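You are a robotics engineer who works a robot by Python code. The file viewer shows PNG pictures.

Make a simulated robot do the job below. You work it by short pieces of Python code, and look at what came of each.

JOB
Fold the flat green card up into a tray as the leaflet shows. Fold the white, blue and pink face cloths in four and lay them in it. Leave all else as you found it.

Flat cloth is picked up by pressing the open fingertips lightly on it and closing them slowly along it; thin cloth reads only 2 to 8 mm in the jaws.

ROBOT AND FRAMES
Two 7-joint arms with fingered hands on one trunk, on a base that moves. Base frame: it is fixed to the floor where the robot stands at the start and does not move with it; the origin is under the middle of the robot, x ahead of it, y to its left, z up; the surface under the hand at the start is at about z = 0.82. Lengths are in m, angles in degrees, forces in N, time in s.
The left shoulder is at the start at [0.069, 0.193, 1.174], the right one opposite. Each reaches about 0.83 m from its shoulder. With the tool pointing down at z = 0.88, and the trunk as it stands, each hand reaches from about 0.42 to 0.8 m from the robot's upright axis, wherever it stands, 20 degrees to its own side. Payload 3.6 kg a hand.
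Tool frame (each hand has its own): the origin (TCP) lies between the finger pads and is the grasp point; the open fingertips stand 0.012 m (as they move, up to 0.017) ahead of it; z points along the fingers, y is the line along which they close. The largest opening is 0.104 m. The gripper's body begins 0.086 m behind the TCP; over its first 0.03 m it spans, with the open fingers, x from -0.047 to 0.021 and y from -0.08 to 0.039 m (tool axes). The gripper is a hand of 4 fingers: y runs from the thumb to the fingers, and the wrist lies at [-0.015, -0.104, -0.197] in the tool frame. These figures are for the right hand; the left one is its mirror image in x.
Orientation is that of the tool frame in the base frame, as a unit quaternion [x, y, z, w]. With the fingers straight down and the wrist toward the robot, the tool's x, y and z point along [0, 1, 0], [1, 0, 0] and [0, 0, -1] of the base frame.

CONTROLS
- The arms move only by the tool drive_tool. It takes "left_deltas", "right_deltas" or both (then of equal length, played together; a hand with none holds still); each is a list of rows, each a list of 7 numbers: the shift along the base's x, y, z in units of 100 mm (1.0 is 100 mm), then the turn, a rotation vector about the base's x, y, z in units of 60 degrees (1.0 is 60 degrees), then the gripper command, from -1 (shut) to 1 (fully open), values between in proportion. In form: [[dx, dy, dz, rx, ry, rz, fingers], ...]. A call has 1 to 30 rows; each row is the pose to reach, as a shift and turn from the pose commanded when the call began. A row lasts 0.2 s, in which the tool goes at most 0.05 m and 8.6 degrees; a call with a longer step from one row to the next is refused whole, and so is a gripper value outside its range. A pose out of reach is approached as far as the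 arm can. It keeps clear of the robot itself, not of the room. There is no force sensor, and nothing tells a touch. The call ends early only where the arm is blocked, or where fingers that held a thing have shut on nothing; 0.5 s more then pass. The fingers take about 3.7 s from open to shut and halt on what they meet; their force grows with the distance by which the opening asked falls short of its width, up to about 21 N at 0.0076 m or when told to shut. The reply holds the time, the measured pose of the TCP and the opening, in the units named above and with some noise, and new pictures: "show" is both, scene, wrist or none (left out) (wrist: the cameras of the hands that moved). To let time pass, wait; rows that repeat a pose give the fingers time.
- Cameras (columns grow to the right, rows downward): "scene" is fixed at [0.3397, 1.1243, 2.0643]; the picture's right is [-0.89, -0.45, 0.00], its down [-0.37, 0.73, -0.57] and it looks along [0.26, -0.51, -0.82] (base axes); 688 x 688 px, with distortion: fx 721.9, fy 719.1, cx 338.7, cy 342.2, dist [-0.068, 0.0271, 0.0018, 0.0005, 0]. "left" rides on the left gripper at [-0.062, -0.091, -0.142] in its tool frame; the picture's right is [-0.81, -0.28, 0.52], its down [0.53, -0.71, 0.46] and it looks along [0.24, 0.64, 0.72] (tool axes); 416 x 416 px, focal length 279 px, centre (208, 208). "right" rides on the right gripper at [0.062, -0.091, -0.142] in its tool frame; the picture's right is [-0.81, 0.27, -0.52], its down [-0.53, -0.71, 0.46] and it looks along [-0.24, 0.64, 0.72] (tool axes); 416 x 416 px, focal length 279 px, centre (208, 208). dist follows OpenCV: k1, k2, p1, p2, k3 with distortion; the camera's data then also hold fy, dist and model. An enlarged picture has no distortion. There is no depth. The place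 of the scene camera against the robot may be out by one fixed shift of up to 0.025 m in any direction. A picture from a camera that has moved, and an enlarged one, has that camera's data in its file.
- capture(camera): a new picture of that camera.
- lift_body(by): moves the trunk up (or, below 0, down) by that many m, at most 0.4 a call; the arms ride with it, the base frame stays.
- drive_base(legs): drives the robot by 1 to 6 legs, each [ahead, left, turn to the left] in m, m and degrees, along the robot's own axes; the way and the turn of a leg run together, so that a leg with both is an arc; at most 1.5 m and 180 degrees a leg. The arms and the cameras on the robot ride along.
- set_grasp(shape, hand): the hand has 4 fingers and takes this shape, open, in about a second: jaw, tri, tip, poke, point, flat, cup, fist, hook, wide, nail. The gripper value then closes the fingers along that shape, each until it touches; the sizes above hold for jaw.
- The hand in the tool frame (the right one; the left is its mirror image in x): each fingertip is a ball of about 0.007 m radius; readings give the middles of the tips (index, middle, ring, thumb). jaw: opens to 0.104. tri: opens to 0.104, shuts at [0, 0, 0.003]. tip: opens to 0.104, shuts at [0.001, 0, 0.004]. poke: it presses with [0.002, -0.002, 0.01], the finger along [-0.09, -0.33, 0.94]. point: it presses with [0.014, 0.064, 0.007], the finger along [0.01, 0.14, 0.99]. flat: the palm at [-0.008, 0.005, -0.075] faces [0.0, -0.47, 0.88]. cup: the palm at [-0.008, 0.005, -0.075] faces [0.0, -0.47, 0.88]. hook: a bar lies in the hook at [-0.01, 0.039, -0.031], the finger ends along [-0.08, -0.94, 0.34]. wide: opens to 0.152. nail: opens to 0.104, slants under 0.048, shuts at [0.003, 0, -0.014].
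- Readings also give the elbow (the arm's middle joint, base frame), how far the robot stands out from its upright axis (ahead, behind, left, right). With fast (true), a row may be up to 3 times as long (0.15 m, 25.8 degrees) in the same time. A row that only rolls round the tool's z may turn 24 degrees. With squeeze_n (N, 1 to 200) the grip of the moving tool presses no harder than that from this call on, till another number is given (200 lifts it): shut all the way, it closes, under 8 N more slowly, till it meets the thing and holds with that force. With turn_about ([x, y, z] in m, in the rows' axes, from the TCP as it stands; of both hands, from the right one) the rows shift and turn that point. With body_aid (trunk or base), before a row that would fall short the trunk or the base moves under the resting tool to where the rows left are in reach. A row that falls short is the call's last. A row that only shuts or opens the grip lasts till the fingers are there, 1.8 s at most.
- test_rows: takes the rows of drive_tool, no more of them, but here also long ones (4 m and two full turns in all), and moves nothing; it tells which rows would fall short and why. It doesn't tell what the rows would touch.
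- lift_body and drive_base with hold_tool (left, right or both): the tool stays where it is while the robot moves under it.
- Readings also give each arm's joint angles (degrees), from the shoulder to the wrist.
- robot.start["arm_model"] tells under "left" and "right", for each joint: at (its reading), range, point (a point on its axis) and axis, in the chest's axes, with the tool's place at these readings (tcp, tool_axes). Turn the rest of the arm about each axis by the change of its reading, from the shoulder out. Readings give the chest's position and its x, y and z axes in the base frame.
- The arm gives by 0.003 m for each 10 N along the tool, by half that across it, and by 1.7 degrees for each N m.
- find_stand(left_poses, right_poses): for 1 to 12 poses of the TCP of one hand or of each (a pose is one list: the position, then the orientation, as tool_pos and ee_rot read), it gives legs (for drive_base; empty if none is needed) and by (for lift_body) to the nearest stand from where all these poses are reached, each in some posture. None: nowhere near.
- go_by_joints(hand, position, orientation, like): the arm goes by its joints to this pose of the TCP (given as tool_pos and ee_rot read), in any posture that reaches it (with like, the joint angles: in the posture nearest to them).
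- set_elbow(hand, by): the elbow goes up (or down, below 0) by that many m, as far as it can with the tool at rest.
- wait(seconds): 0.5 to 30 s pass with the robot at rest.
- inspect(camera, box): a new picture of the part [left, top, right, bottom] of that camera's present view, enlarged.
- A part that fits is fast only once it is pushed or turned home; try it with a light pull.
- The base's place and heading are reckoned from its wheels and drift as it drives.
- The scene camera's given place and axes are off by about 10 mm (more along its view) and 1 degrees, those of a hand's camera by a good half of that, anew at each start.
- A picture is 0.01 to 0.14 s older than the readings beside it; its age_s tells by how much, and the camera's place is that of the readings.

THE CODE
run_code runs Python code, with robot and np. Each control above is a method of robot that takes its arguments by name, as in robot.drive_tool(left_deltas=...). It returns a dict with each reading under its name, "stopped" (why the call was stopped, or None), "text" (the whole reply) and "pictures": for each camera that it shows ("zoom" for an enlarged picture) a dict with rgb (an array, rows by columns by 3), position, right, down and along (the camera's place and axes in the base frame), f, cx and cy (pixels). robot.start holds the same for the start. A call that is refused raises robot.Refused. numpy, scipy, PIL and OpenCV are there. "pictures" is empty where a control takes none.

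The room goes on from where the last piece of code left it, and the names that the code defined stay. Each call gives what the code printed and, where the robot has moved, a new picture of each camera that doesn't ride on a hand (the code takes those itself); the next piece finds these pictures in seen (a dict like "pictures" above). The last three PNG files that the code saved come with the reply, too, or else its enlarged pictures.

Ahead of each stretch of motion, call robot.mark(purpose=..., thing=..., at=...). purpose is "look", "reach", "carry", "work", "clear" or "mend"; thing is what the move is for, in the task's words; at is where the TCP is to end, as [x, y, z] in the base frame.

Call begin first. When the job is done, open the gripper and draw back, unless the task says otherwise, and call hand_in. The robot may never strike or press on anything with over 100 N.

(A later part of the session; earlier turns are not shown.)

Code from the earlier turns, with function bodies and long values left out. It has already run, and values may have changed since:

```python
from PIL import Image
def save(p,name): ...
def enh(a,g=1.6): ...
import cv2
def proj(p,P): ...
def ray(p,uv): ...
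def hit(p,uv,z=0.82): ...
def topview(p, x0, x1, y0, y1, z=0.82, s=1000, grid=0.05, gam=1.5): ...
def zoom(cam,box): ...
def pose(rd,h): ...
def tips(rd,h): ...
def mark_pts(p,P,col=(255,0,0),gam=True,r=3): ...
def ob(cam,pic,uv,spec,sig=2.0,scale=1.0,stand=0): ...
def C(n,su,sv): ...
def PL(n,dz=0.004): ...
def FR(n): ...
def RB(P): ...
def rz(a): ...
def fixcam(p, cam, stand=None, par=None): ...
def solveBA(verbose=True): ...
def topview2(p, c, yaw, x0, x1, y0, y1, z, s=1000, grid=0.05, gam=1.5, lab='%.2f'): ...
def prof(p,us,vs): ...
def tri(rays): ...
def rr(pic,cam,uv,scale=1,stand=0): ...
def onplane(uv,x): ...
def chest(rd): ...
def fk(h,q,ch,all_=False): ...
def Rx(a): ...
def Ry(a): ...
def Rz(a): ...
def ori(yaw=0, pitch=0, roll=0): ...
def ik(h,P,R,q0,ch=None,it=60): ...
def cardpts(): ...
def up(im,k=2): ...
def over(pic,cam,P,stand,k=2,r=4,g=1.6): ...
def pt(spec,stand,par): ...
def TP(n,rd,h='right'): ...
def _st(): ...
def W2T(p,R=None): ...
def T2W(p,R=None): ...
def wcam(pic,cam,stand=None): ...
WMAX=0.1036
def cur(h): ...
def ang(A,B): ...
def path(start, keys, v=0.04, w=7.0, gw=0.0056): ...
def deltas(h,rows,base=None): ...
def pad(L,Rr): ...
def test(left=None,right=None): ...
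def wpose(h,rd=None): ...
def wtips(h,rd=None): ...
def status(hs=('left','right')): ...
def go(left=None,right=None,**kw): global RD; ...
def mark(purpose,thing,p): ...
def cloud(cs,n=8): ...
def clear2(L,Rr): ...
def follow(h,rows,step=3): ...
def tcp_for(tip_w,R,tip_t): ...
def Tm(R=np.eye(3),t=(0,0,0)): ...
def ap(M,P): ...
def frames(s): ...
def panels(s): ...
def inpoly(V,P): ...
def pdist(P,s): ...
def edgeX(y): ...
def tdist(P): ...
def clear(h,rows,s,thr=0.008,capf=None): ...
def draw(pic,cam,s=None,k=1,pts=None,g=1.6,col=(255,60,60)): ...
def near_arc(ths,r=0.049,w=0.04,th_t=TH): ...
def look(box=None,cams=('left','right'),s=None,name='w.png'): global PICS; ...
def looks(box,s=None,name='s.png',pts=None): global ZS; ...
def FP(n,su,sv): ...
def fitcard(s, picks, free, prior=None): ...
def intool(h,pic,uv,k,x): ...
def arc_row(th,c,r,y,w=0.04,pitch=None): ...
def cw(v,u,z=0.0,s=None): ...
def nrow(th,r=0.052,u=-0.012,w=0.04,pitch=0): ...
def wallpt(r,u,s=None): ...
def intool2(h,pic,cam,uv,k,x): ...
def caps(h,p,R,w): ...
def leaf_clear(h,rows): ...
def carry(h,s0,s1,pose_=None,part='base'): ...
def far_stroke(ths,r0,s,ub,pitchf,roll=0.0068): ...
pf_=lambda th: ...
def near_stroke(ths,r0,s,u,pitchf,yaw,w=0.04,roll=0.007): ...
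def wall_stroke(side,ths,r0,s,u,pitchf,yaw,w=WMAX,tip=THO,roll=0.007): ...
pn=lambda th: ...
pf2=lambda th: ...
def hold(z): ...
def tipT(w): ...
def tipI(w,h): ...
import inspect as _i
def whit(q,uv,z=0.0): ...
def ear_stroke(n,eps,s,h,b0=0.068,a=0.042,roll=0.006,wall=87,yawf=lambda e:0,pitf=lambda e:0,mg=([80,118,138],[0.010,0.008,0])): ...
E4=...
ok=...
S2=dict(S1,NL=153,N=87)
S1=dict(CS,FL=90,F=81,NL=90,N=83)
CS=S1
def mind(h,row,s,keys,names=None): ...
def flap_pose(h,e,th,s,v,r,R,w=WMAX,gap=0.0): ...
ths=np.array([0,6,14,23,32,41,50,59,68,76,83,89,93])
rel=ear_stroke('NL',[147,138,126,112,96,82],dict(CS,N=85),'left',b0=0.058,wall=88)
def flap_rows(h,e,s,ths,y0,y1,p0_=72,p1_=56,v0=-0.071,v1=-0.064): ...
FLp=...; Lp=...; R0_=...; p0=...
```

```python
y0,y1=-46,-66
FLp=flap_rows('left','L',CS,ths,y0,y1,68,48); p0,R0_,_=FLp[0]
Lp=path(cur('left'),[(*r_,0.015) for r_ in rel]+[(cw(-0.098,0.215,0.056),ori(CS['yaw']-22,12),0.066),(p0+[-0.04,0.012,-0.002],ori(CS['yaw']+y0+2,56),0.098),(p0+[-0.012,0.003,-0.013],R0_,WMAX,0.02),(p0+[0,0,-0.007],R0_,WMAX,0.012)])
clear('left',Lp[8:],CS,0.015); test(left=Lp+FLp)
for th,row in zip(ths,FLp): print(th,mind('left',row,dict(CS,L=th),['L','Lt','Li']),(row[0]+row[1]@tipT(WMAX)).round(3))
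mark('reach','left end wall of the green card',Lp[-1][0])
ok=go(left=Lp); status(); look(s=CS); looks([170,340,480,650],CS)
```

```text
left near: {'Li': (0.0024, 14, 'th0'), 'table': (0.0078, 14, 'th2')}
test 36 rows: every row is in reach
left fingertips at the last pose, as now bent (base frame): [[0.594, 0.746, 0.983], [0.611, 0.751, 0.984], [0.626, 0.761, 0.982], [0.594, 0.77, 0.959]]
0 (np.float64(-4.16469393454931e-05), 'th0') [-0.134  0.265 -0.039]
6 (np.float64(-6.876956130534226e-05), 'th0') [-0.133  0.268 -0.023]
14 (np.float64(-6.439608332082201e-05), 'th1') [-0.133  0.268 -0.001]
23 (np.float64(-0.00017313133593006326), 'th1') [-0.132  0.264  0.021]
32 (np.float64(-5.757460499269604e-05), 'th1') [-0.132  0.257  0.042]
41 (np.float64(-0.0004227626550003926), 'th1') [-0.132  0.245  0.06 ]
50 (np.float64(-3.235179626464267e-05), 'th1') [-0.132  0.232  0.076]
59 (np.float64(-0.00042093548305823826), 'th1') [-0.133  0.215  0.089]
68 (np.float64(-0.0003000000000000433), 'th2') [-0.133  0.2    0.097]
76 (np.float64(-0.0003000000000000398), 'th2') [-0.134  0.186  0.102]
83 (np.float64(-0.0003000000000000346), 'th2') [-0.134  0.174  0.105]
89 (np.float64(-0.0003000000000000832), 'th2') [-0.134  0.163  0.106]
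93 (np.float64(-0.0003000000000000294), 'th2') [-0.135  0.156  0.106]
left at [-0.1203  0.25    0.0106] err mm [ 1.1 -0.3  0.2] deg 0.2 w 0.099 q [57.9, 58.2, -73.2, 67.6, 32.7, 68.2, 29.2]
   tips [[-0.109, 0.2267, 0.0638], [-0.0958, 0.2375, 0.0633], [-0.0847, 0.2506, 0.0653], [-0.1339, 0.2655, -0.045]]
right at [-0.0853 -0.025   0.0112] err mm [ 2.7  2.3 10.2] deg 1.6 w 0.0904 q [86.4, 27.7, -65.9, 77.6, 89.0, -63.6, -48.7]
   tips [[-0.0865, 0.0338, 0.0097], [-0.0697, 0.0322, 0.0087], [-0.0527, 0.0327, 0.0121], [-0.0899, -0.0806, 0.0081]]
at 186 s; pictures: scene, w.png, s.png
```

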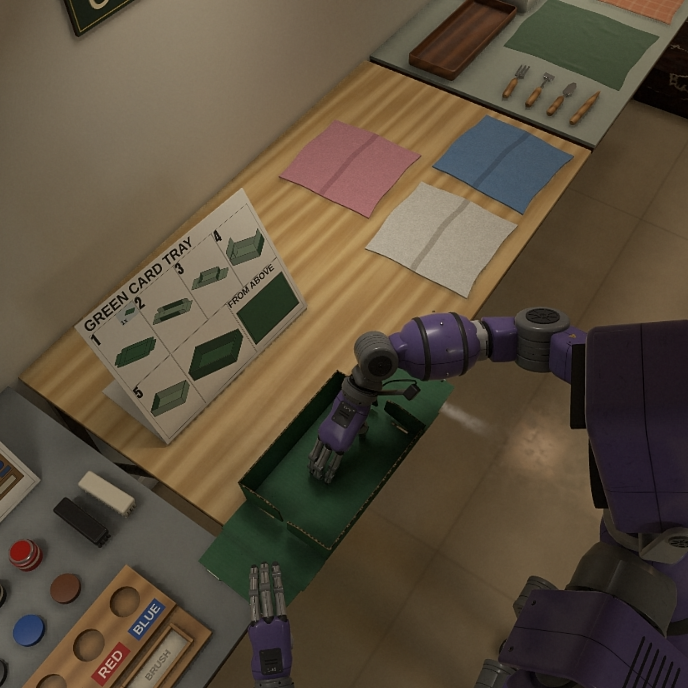

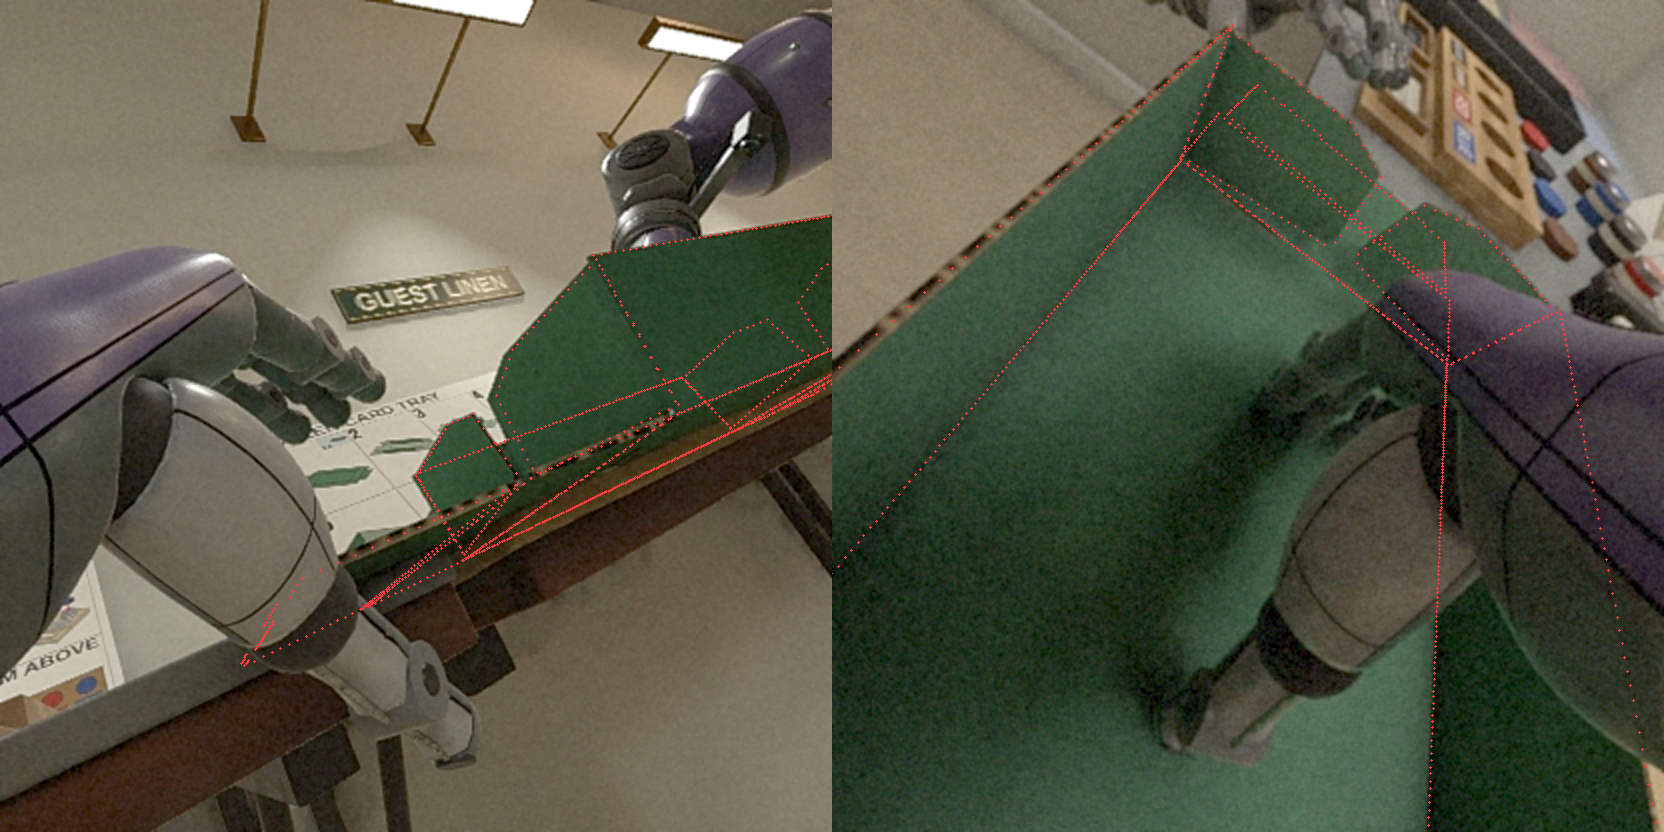

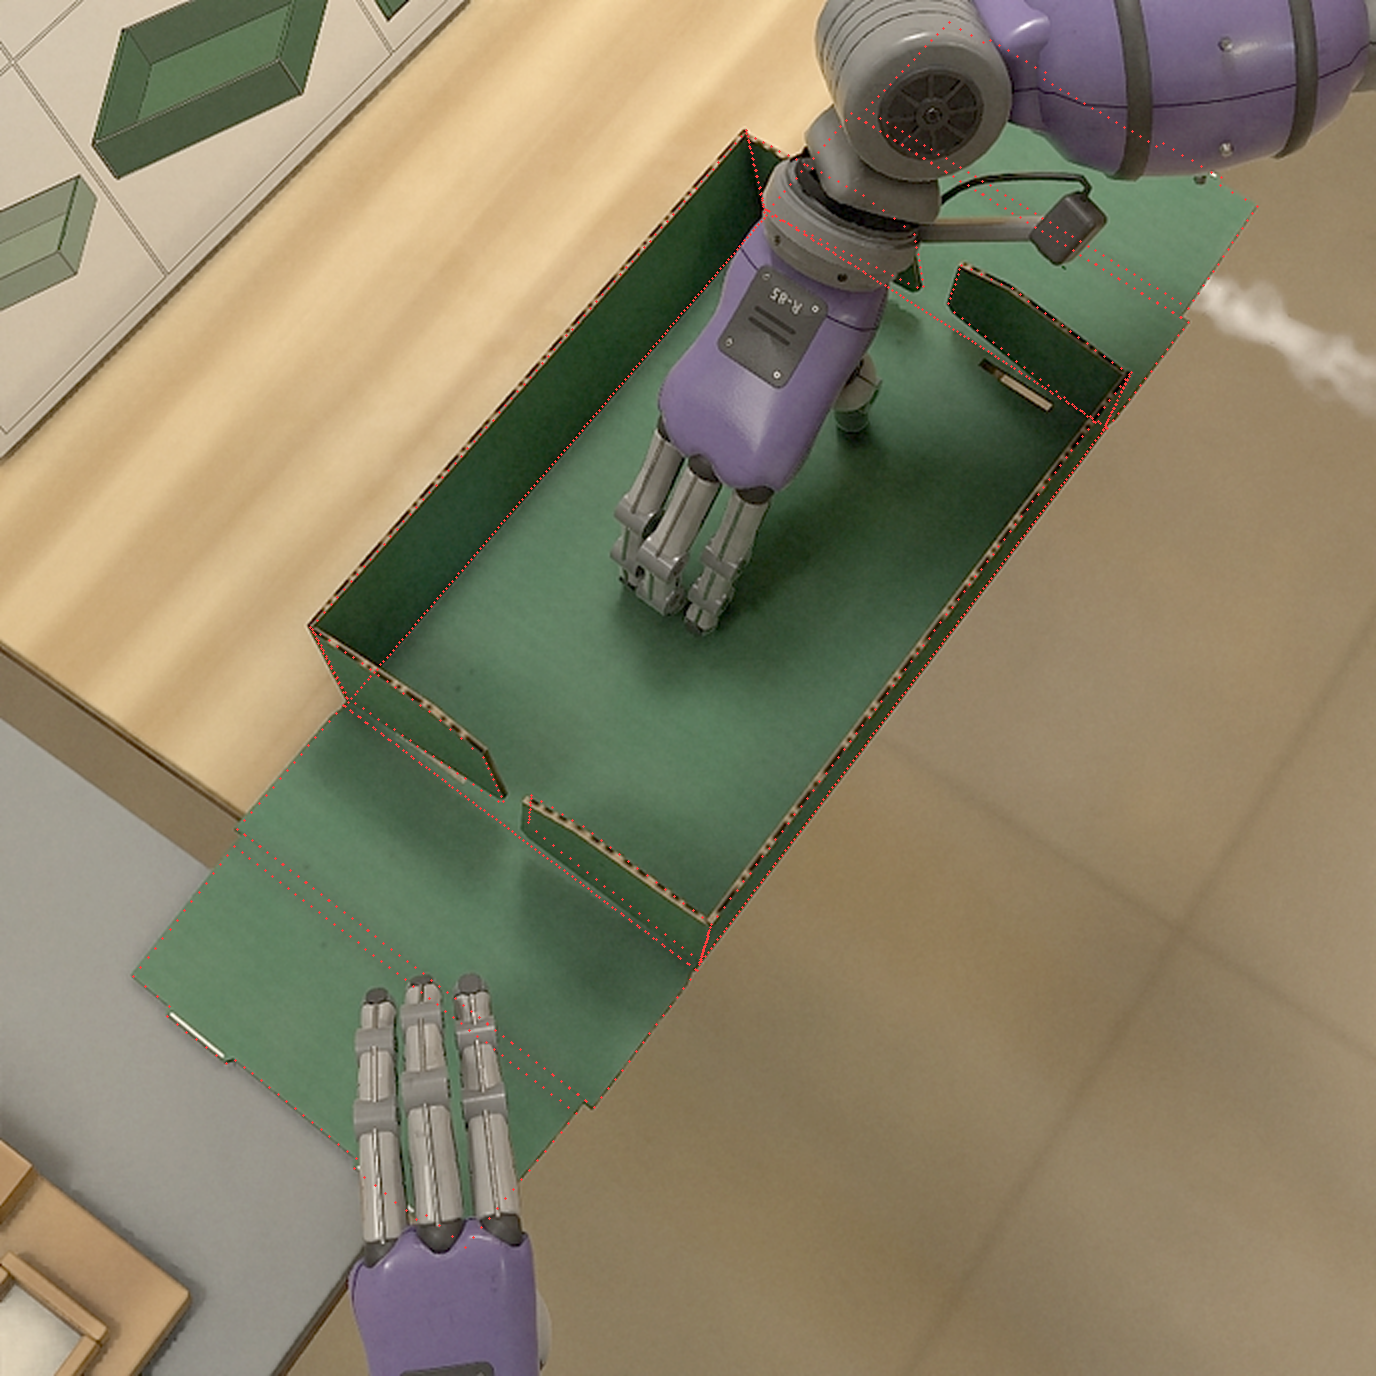

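```python
mark('work','left end wall of the green card',FLp[-2][0])
ok=go(left=FLp[:-1]); status(); look(s=dict(CS,L=89)); looks([170,340,480,650],dict(CS,L=89))
```

```text
left at [-0.121   0.1277  0.1524] err mm [ 0.7 -0.1  0.5] deg 0.5 w 0.0983 q [91.2, 67.5, -83.4, 100.7, 0.1, 35.9, 69.6]
   tips [[-0.1126, 0.0865, 0.1941], [-0.0966, 0.0924, 0.1936], [-0.0814, 0.1003, 0.1966], [-0.1334, 0.1637, 0.1076]]
right at [-0.0851 -0.0254  0.0114] err mm [ 2.8  1.9 10.4] deg 1.4 w 0.0917 q [86.4, 27.6, -66.0, 77.4, 88.9, -63.6, -48.8]
   tips [[-0.0865, 0.0334, 0.0097], [-0.0696, 0.0318, 0.0086], [-0.0527, 0.0324, 0.0121], [-0.091, -0.0812, 0.0084]]
at 190 s; pictures: scene, w.png, s.png
```

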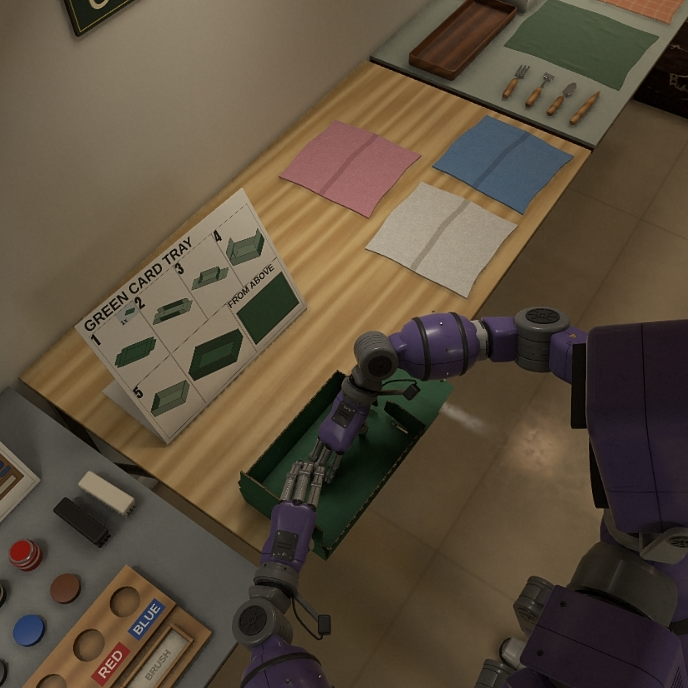

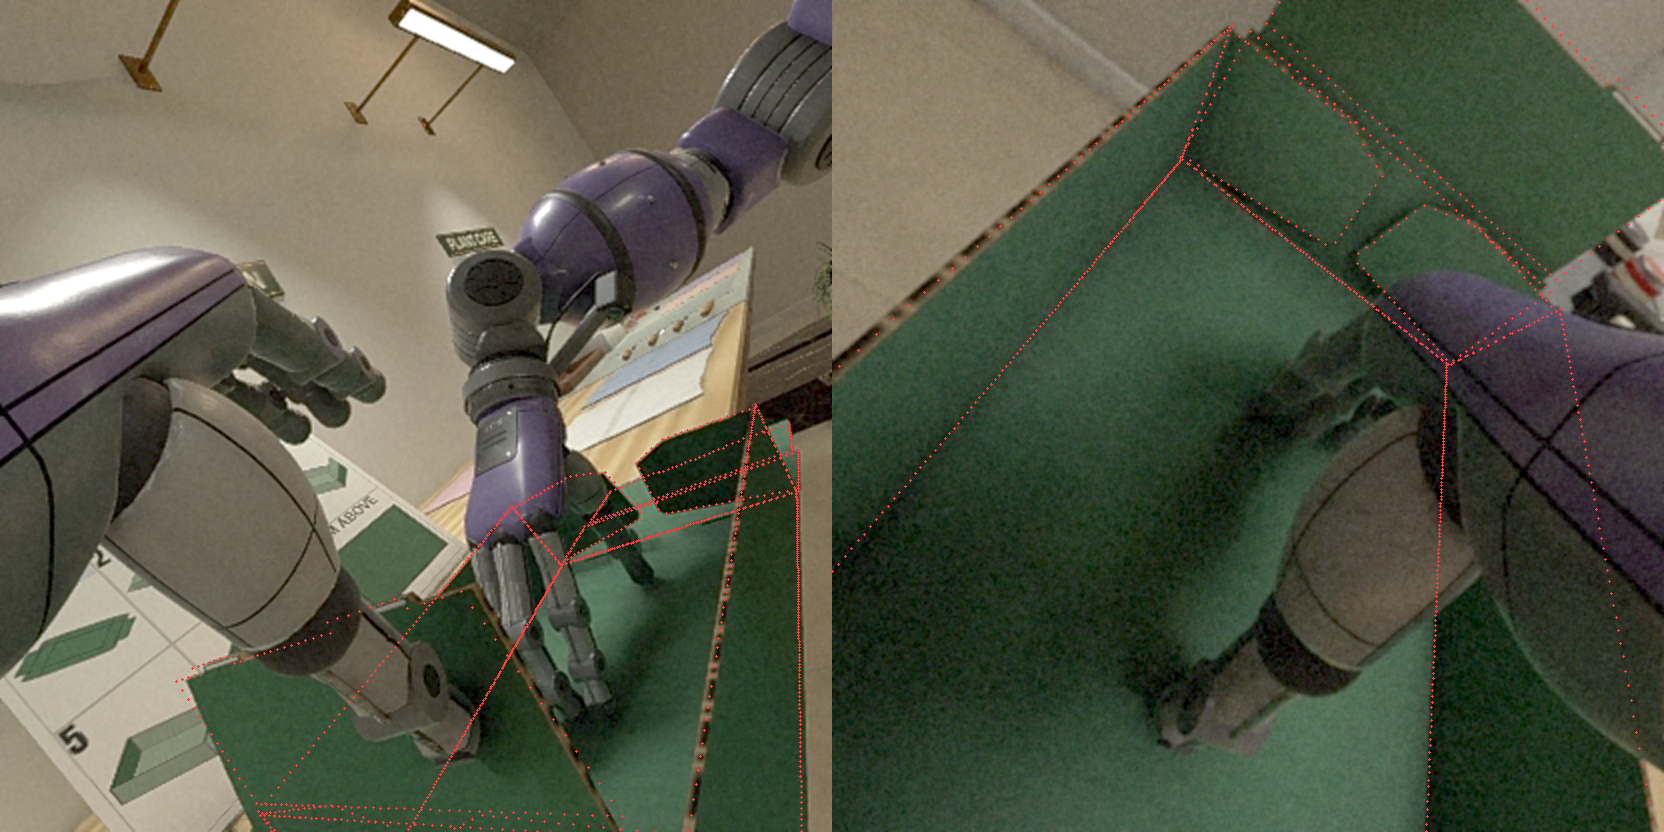

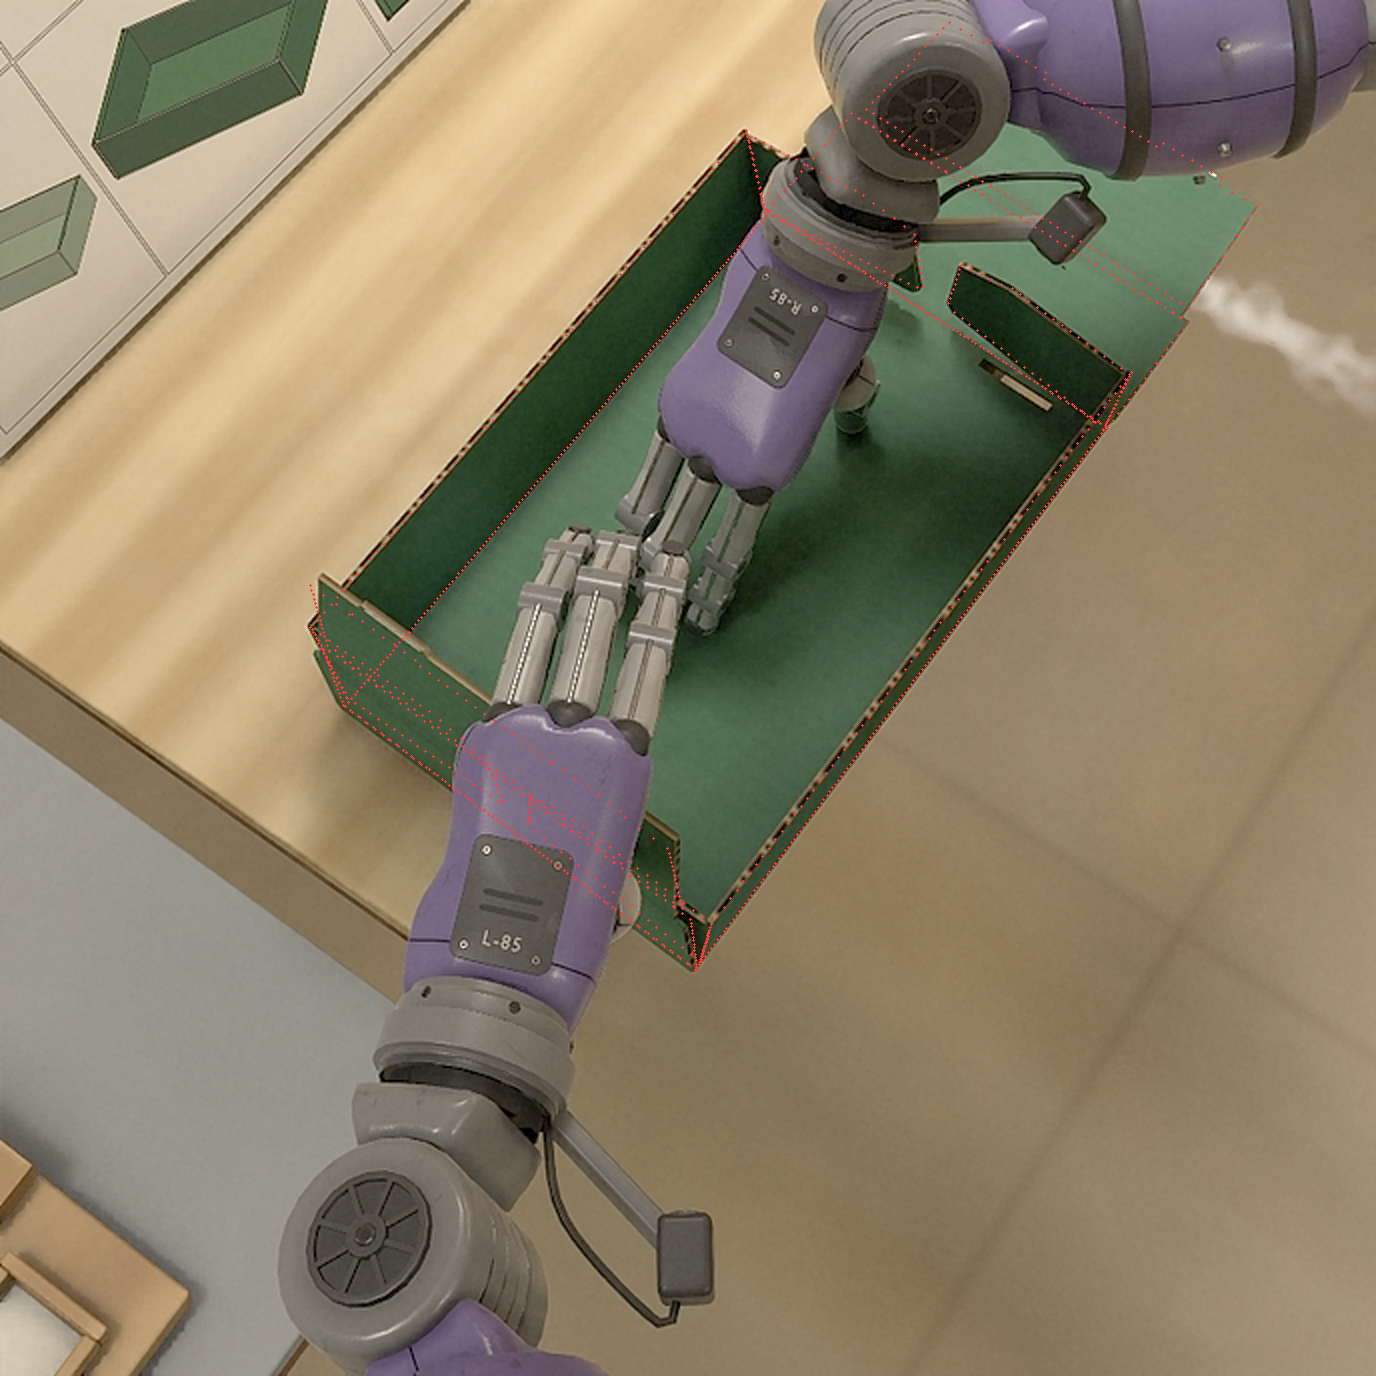

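```python
pk=[(ZS,'scene',2,[((314,653),'outer',1,1),((319,576),'inner',1,1),((679,835),'inner',1,-1)]),(PICS['left'],'left',2,[((188,679),'inner',1,1),((475,587),'inner',1,-1)]),(PICS['right'],'right',2,[((1238-832,35),'outer',1,-1)])]
t=fitcard(dict(CS,L=84,Lt=6,Li=6),pk,['L','Lt','Li'])
z1=zoom('scene',[225,450,295,520]); z2=zoom('right',[170,0,270,100])
Image.fromarray(np.hstack([cv2.resize(draw(z1,'scene',t,1),(832,832)),draw(z2,'right',t,2)])).save('w.png')
```

```text
{'L': (85.0, 0.5), 'Lt': (-23.5, 8.0), 'Li': (38.4, 8.3)}
res mm [0.4 0.6 1.7 1.2 0.5 7.1]
at 192 s; pictures: w.png
```

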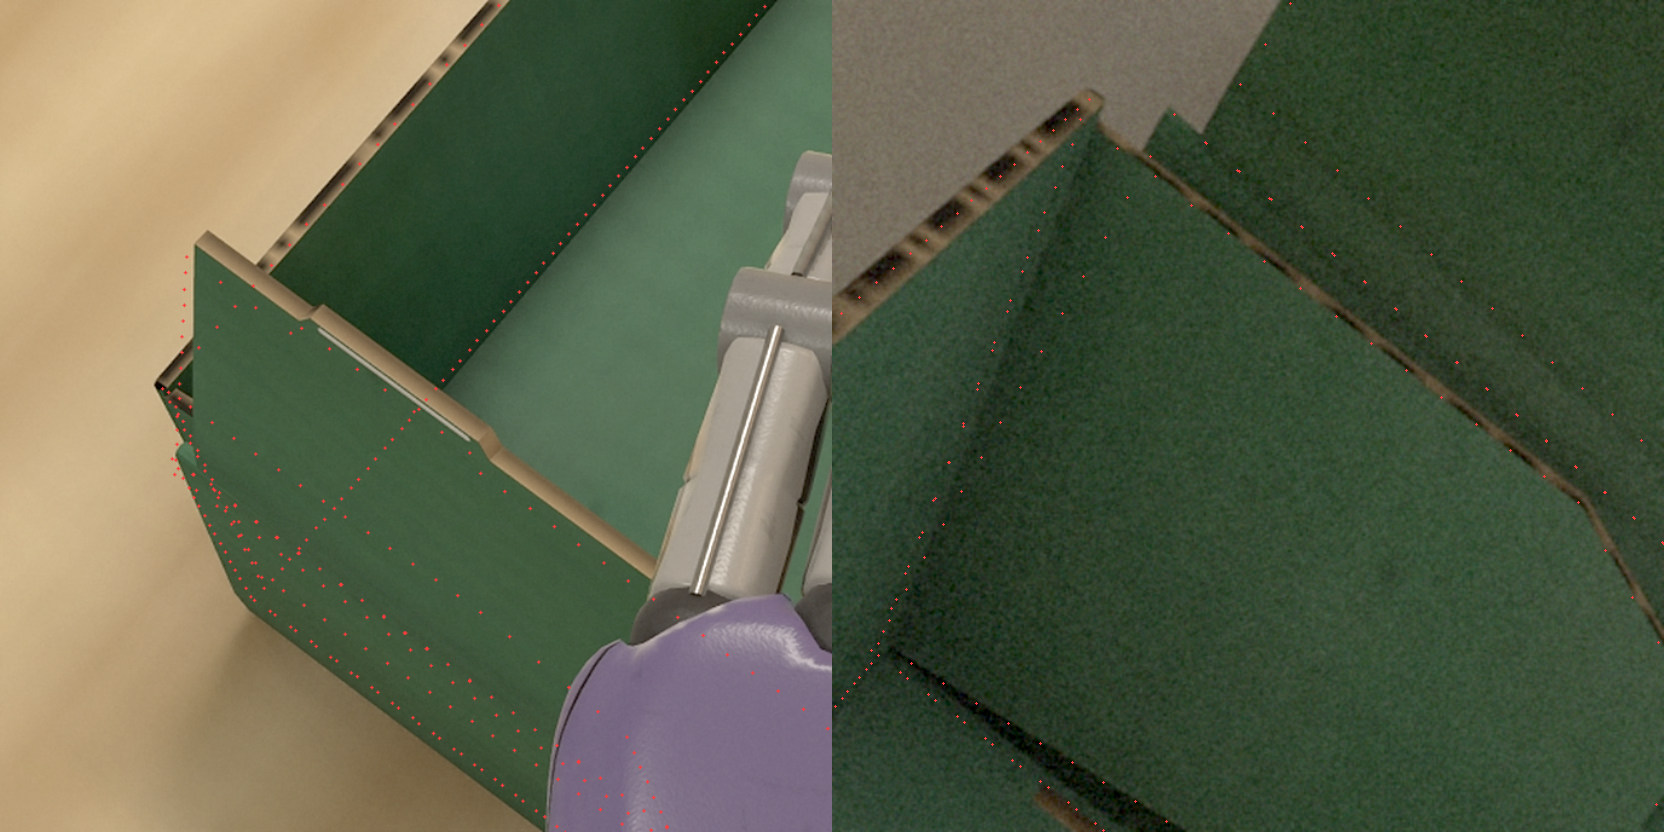

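```python
def inner_thumb(h,e,s,v,sd,R,w=WMAX):
    su=1 if e=='L' else -1
    return (tcp_for(ap(frames(s)[e+'i'],[v,su*sd,-0.0083]),R,tipT(w)),R,w)
tt=wtips('left')[3]; print(np.linalg.inv(frames(dict(CS,L=85,Lt=7.5,Li=7.5))['Li'])@np.r_[tt,1])
R=cur('left')[1]
X=[inner_thumb('left','L',dict(CS,L=a,Lt=r/2,Li=r/2),-0.064,0.036,R) for a,r in((89,20),(91,27),(91,35))]
print([x[0].round(4) for x in X],cur('left')[0]); clear2(X,None)
mark('work','left end wall of the green card',X[-1][0])
ok=go(left=X); status(); S2=dict(CS,L=91,Lt=17.5,Li=17.5); look(s=S2); looks([170,340,480,650],S2)
```

```text
[-0.06312958  0.03414274 -0.01134767  1.        ]
[array([-0.1226,  0.1144,  0.1552]), array([-0.1232,  0.1059,  0.154 ]), array([-0.1236,  0.1006,  0.1522])] [-0.12166154  0.12785039  0.15194294]
hand-hand clearance (0.092, 2, 'index2', 'palm1')
left at [-0.123   0.1012  0.1534] err mm [0.6 0.6 1.2] deg 0.6 w 0.0957 q [91.3, 65.4, -83.5, 103.6, -0.5, 30.9, 70.0]
   tips [[-0.1146, 0.0599, 0.195], [-0.0986, 0.0658, 0.1946], [-0.0835, 0.0737, 0.1975], [-0.1348, 0.1377, 0.109]]
right at [-0.0852 -0.0258  0.0114] err mm [ 2.8  1.5 10.4] deg 1.4 w 0.0911 q [86.4, 27.7, -66.0, 77.4, 89.0, -63.7, -49.0]
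   tips [[-0.0866, 0.033, 0.0097], [-0.0697, 0.0324, 0.0092], [-0.0529, 0.032, 0.0121], [-0.0897, -0.082, 0.0085]]
at 195 s; pictures: scene, w.png, s.png
```

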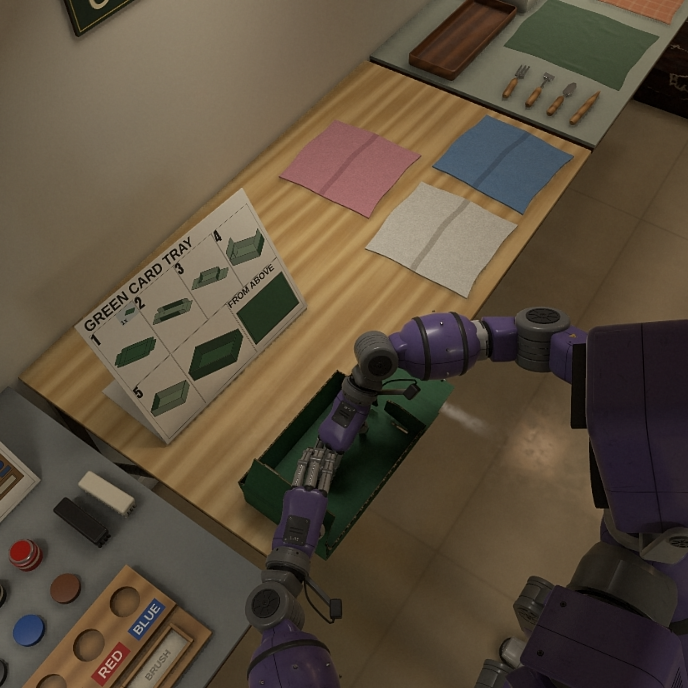

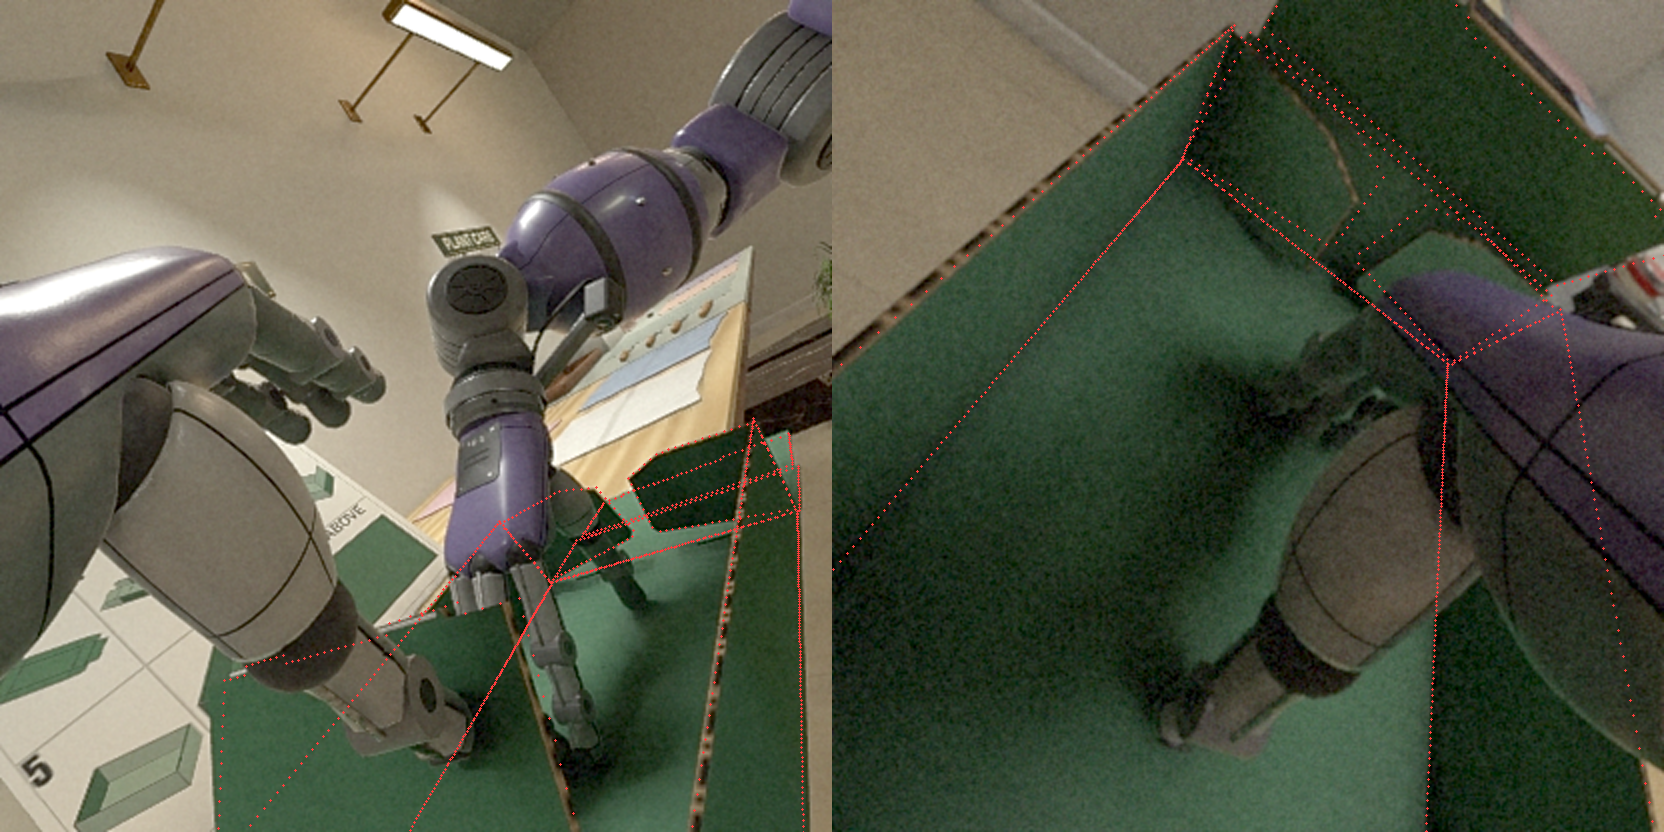

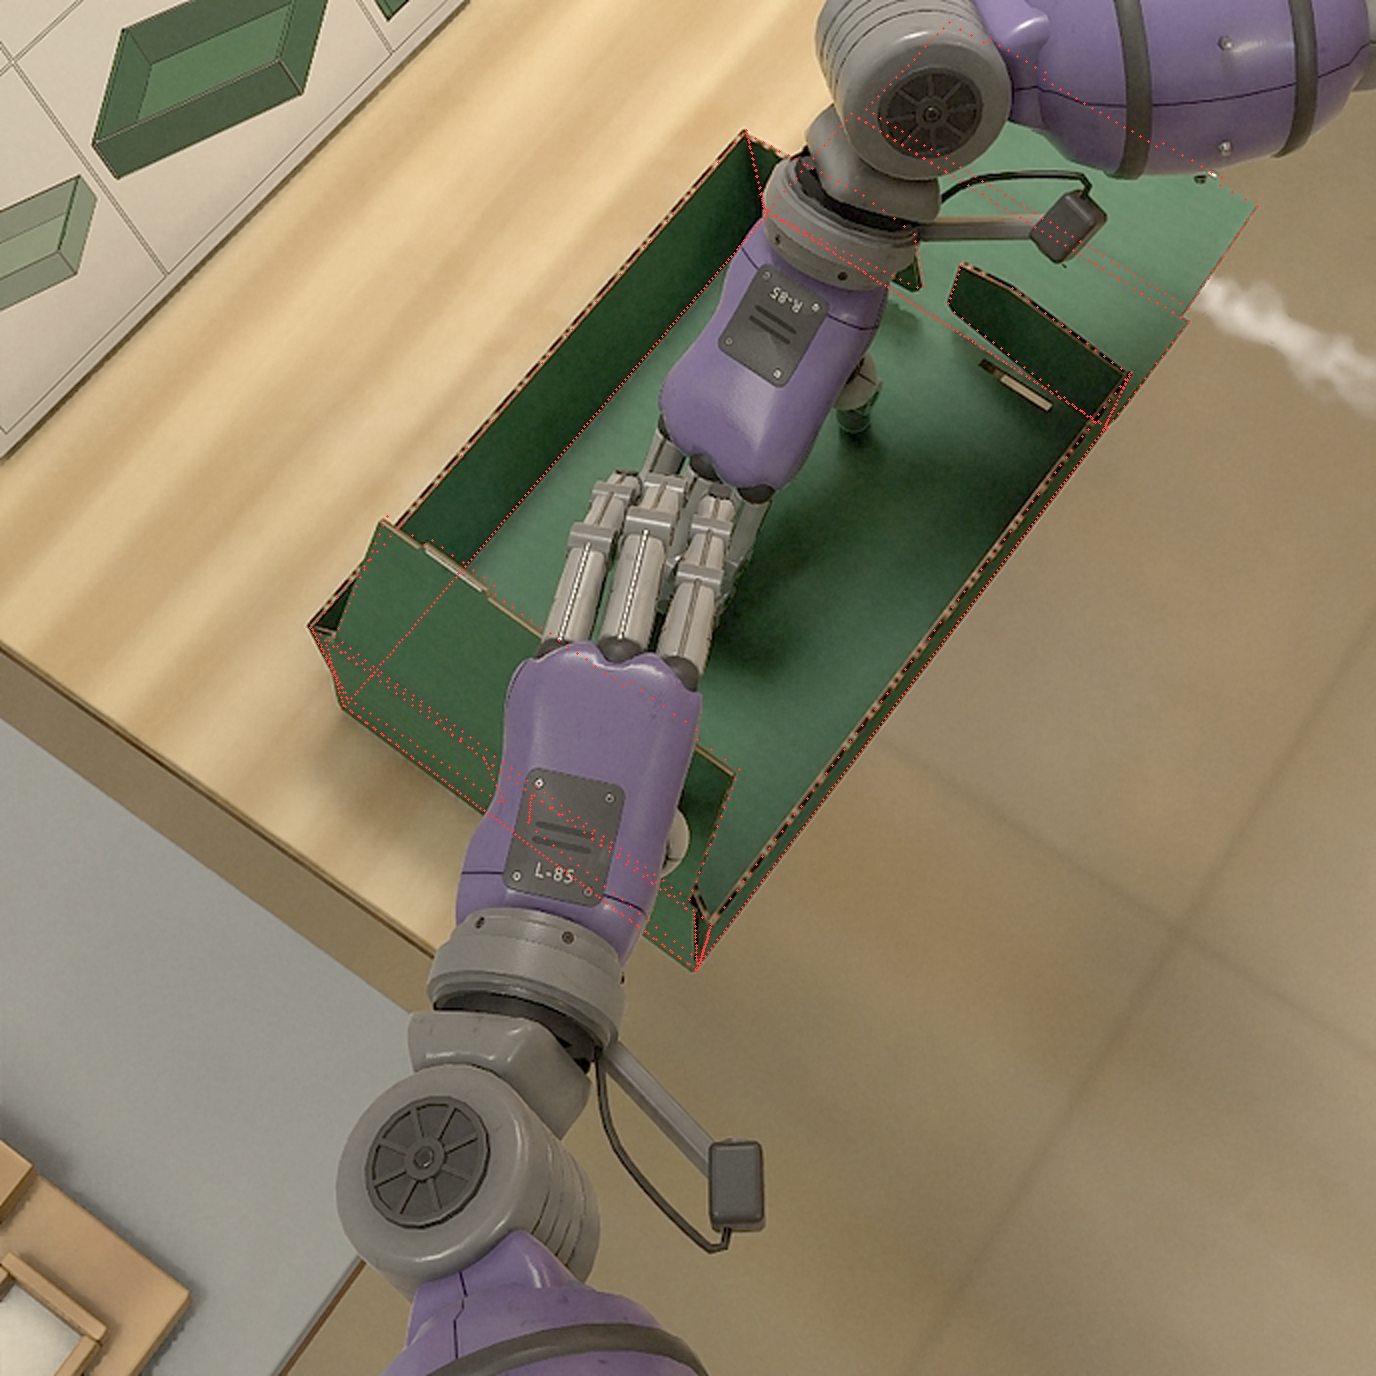

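```python
pk=[(ZS,'scene',2,[((382,520),'inner',1,1),((737,773),'inner',1,-1),((309,627),'wall',1,1)]),(PICS['left'],'left',2,[((224,678),'inner',1,1),((506,602),'inner',1,-1)]),(PICS['right'],'right',2,[((1250-832,35),'outer',1,-1),((1357-832,199),'ear2',1,-1),((1418-832,234),'ear2',1,1),((1233-832,24),'wall',1,-1)])]
t=fitcard(dict(CS,L=94,Lt=14,Li=14,NL=105,FL=105),pk,['L','Li','NL','FL','N','F'])
z1=zoom('scene',[225,450,295,520]); z2=zoom('right',[170,0,330,160])
Image.fromarray(np.hstack([cv2.resize(draw(z1,'scene',t,1),(832,832)),draw(z2,'right',t,2)])).save('w.png')
```

```text
{'L': (91.4, 0.8), 'Li': (17.7, 2.2), 'NL': (114.6, 0.8), 'FL': (104.6, 0.6), 'N': (81.9, 0.3), 'F': (82.6, 0.5)}
res mm [0.8 0.6 2.5 2.7 2.  1.3 0.2 0.9 0.3]
at 197 s; pictures: w.png
```

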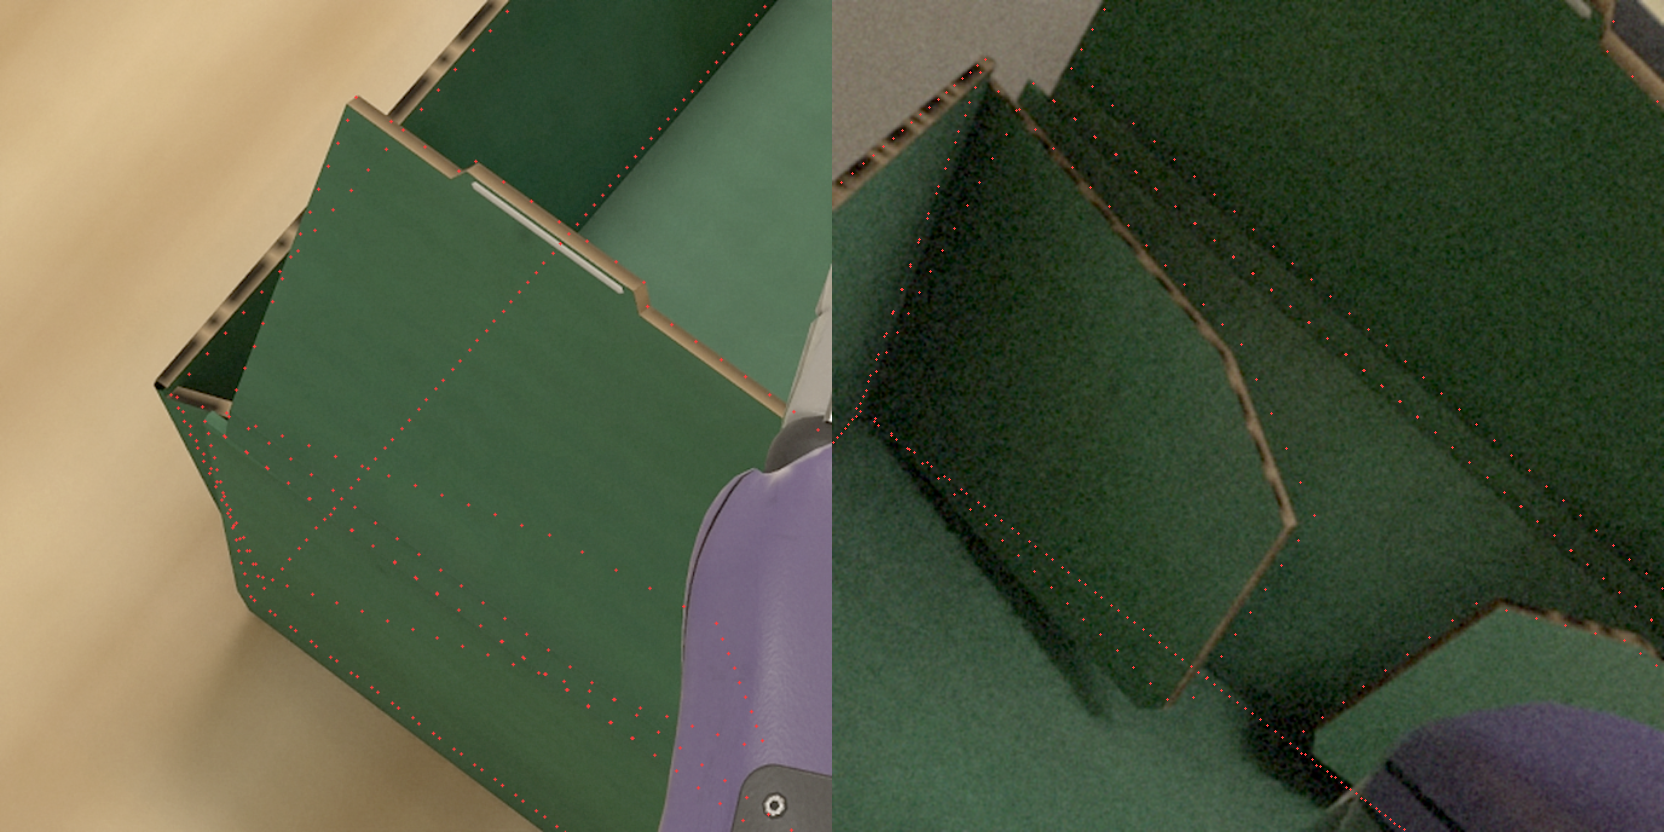

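```python
CS=dict(CS,N=82.5,F=81.5,NL=89,FL=90)
def thumb_pose(v,u,z,R,w=WMAX): return (tcp_for(cw(v,u,z),R,tipT(w)),R,w)
yw=CS['yaw']
HL=(cw(-0.006,0.040,0.001),ori(yw-90,0),WMAX)
Lp=path(cur('left'),[(*FLp[-2],0.016),(*FLp[9],0.018),(*FLp[7],0.018),(*thumb_pose(-0.064,0.243,0.084,ori(yw-64,47)),0.018),thumb_pose(-0.06,0.262,0.105,ori(yw-68,42)),thumb_pose(-0.05,0.238,0.15,ori(yw-76,30)),thumb_pose(-0.015,0.13,0.118,ori(yw-88,7)),(cw(-0.006,0.042,0.055),HL[1],WMAX),(cw(-0.006,0.040,0.02),HL[1],WMAX,0.025),(*HL,0.008)])
FRp=flap_rows('right','R',CS,ths,46,70,68,48,v1=-0.055); p0,R0_,_=FRp[0]
pr,Rr_,wr=cur('right')
Rp=path(cur('right'),[(pr+[0,0,0.022],Rr_,WMAX,0.012),(cw(-0.015,-0.05,0.098),ori(yw+84,6),WMAX),(cw(-0.095,-0.20,0.118),ori(yw+66,36),WMAX),(p0+[-0.045,-0.012,0.012],ori(yw+48,62),WMAX),(p0+[-0.014,-0.003,-0.012],R0_,WMAX,0.02),(p0+[0,0,-0.007],R0_,WMAX,0.012)])
d=8; Rp2=[cur('right')]*d+Rp; print(len(Lp),len(Rp2))
for a,r in((42,10),(52,16),(58,20)):
    clear('left',Lp[8:-3],dict(CS,L=a,Lt=r/2,Li=r/2),0.012)
clear('right',Rp[2:],dict(CS,L=52),0.012); clear2(Lp,Rp2); follow('left',Lp); follow('right',Rp+FRp)
test(left=Lp,right=Rp2); test(right=Rp+FRp)
```

```text
20 25
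left near: {}
left near: {}
left near: {}
right near: {'Ri': (0.0021, 14, 'th0')}
hand-hand clearance (0.042, 12, 'index2', 'mid1')
   0 [ 89.  66. -81. 102.  -2.  34.  71.] 0.0 42
   3 [ 78.  70. -71.  98.   5.  40.  64.] 0.0 46
   6 [ 80.  70. -71.  88.  -5.  50.  73.] 0.0 56
   9 [100.  65. -75.  86. -32.  60. 101.] 0.0 55
   12 [110.  46. -84.  84. -54.  62. 117.] 0.0 53
   15 [106.  31. -90.  76. -67.  60. 121.] 0.0 51
   18 [ 99.  29. -87.  72. -70.  58. 117.] 0.0 52
   19 [ 98.  29. -86.  71. -71.  58. 117.] 0.0 52
   0 [ 86.  27. -66.  78.  88. -65. -48.] 0.0 50
   3 [ 88.  37. -59.  93.  91. -66. -36.] 0.0 49
   6 [ 62.  63. -40. 113. 106. -46. -45.] 0.0 31
   9 [ 13.  54.   8. 115. 122. -46. -69.] 0.0 29
   12 [ 13.  17.  27. 100. 117. -68. -89.] 0.0 40
   15 [  23.    7.   31.   84.  116.  -76. -101.] 0.0 30
   18 [ 25.   8.  31.  88. 113. -75. -94.] 0.0 31
   21 [ 26.  16.  26.  99. 109. -71. -77.] 0.0 39
   24 [ 31.  22.  16. 107. 104. -68. -64.] 0.0 37
   27 [ 38.  26.   6. 108. 100. -67. -56.] 0.0 36
   29 [ 40.  27.   1. 108.  98. -66. -55.] 0.0 36
test 25 rows: every row is in reach
left fingertips at the last pose, as now bent (base frame): [[0.61, 0.623, 0.82], [0.626, 0.619, 0.819], [0.643, 0.616, 0.823], [0.635, 0.735, 0.822]]
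right fingertips at the last pose, as now bent (base frame): [[0.541, 0.426, 0.884], [0.552, 0.413, 0.886], [0.56, 0.398, 0.887], [0.508, 0.396, 0.779]]
test 30 rows: every row is in reach
right fingertips at the last pose, as now bent (base frame): [[0.578, 0.571, 1.015], [0.594, 0.564, 1.016], [0.608, 0.554, 1.017], [0.544, 0.501, 0.931]]
at 199 s; pictures: scene
```

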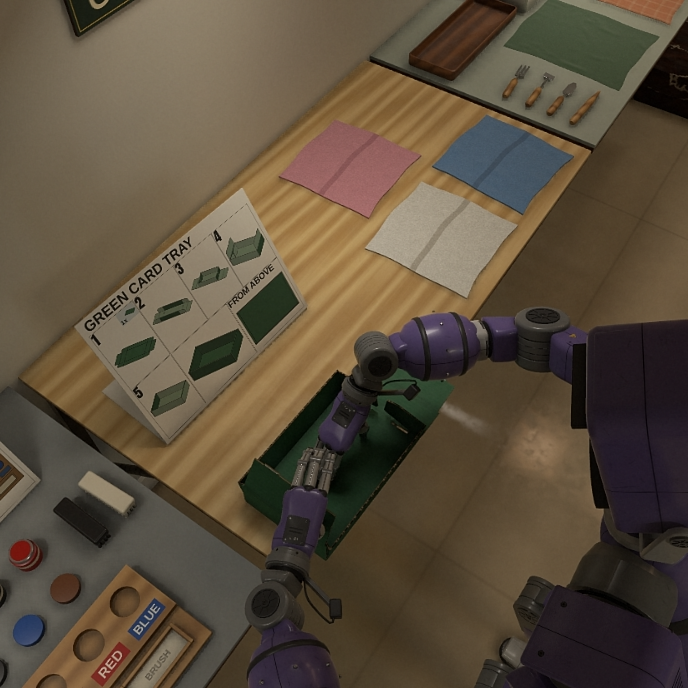

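```python
d=6; Rp2=[cur('right')]*d+Rp; clear2(Lp,Rp2)
mark('reach','right end wall of the green card',Rp[-1][0])
ok=go(left=Lp,right=Rp2); status(); S2=dict(CS,L=50,Lt=8,Li=8); look(s=S2); looks([190,320,500,630],S2)
```

```text
hand-hand clearance (0.1, 0, 'index2', 'palm1')
left at [-0.0825  0.0408  0.0107] err mm [ 2.6 -0.8  9.7] deg 1.9 w 0.097 q [109.0, 28.9, -104.2, 71.9, -53.2, 49.2, 110.1]
   tips [[-0.0925, -0.0175, 0.0094], [-0.0755, -0.0182, 0.0091], [-0.0586, -0.0199, 0.0128], [-0.0785, 0.1, 0.0082]]
right at [-0.1567 -0.2399  0.0101] err mm [ 0.6 -0.5 -0.3] deg 0.2 w 0.0954 q [18.0, 25.2, 9.5, 82.7, 142.3, -59.9, -113.7]
   tips [[-0.1422, -0.2192, 0.0633], [-0.1302, -0.2312, 0.0635], [-0.1205, -0.2452, 0.0653], [-0.1724, -0.254, -0.0455]]
at 206 s; pictures: scene, w.png, s.png
```

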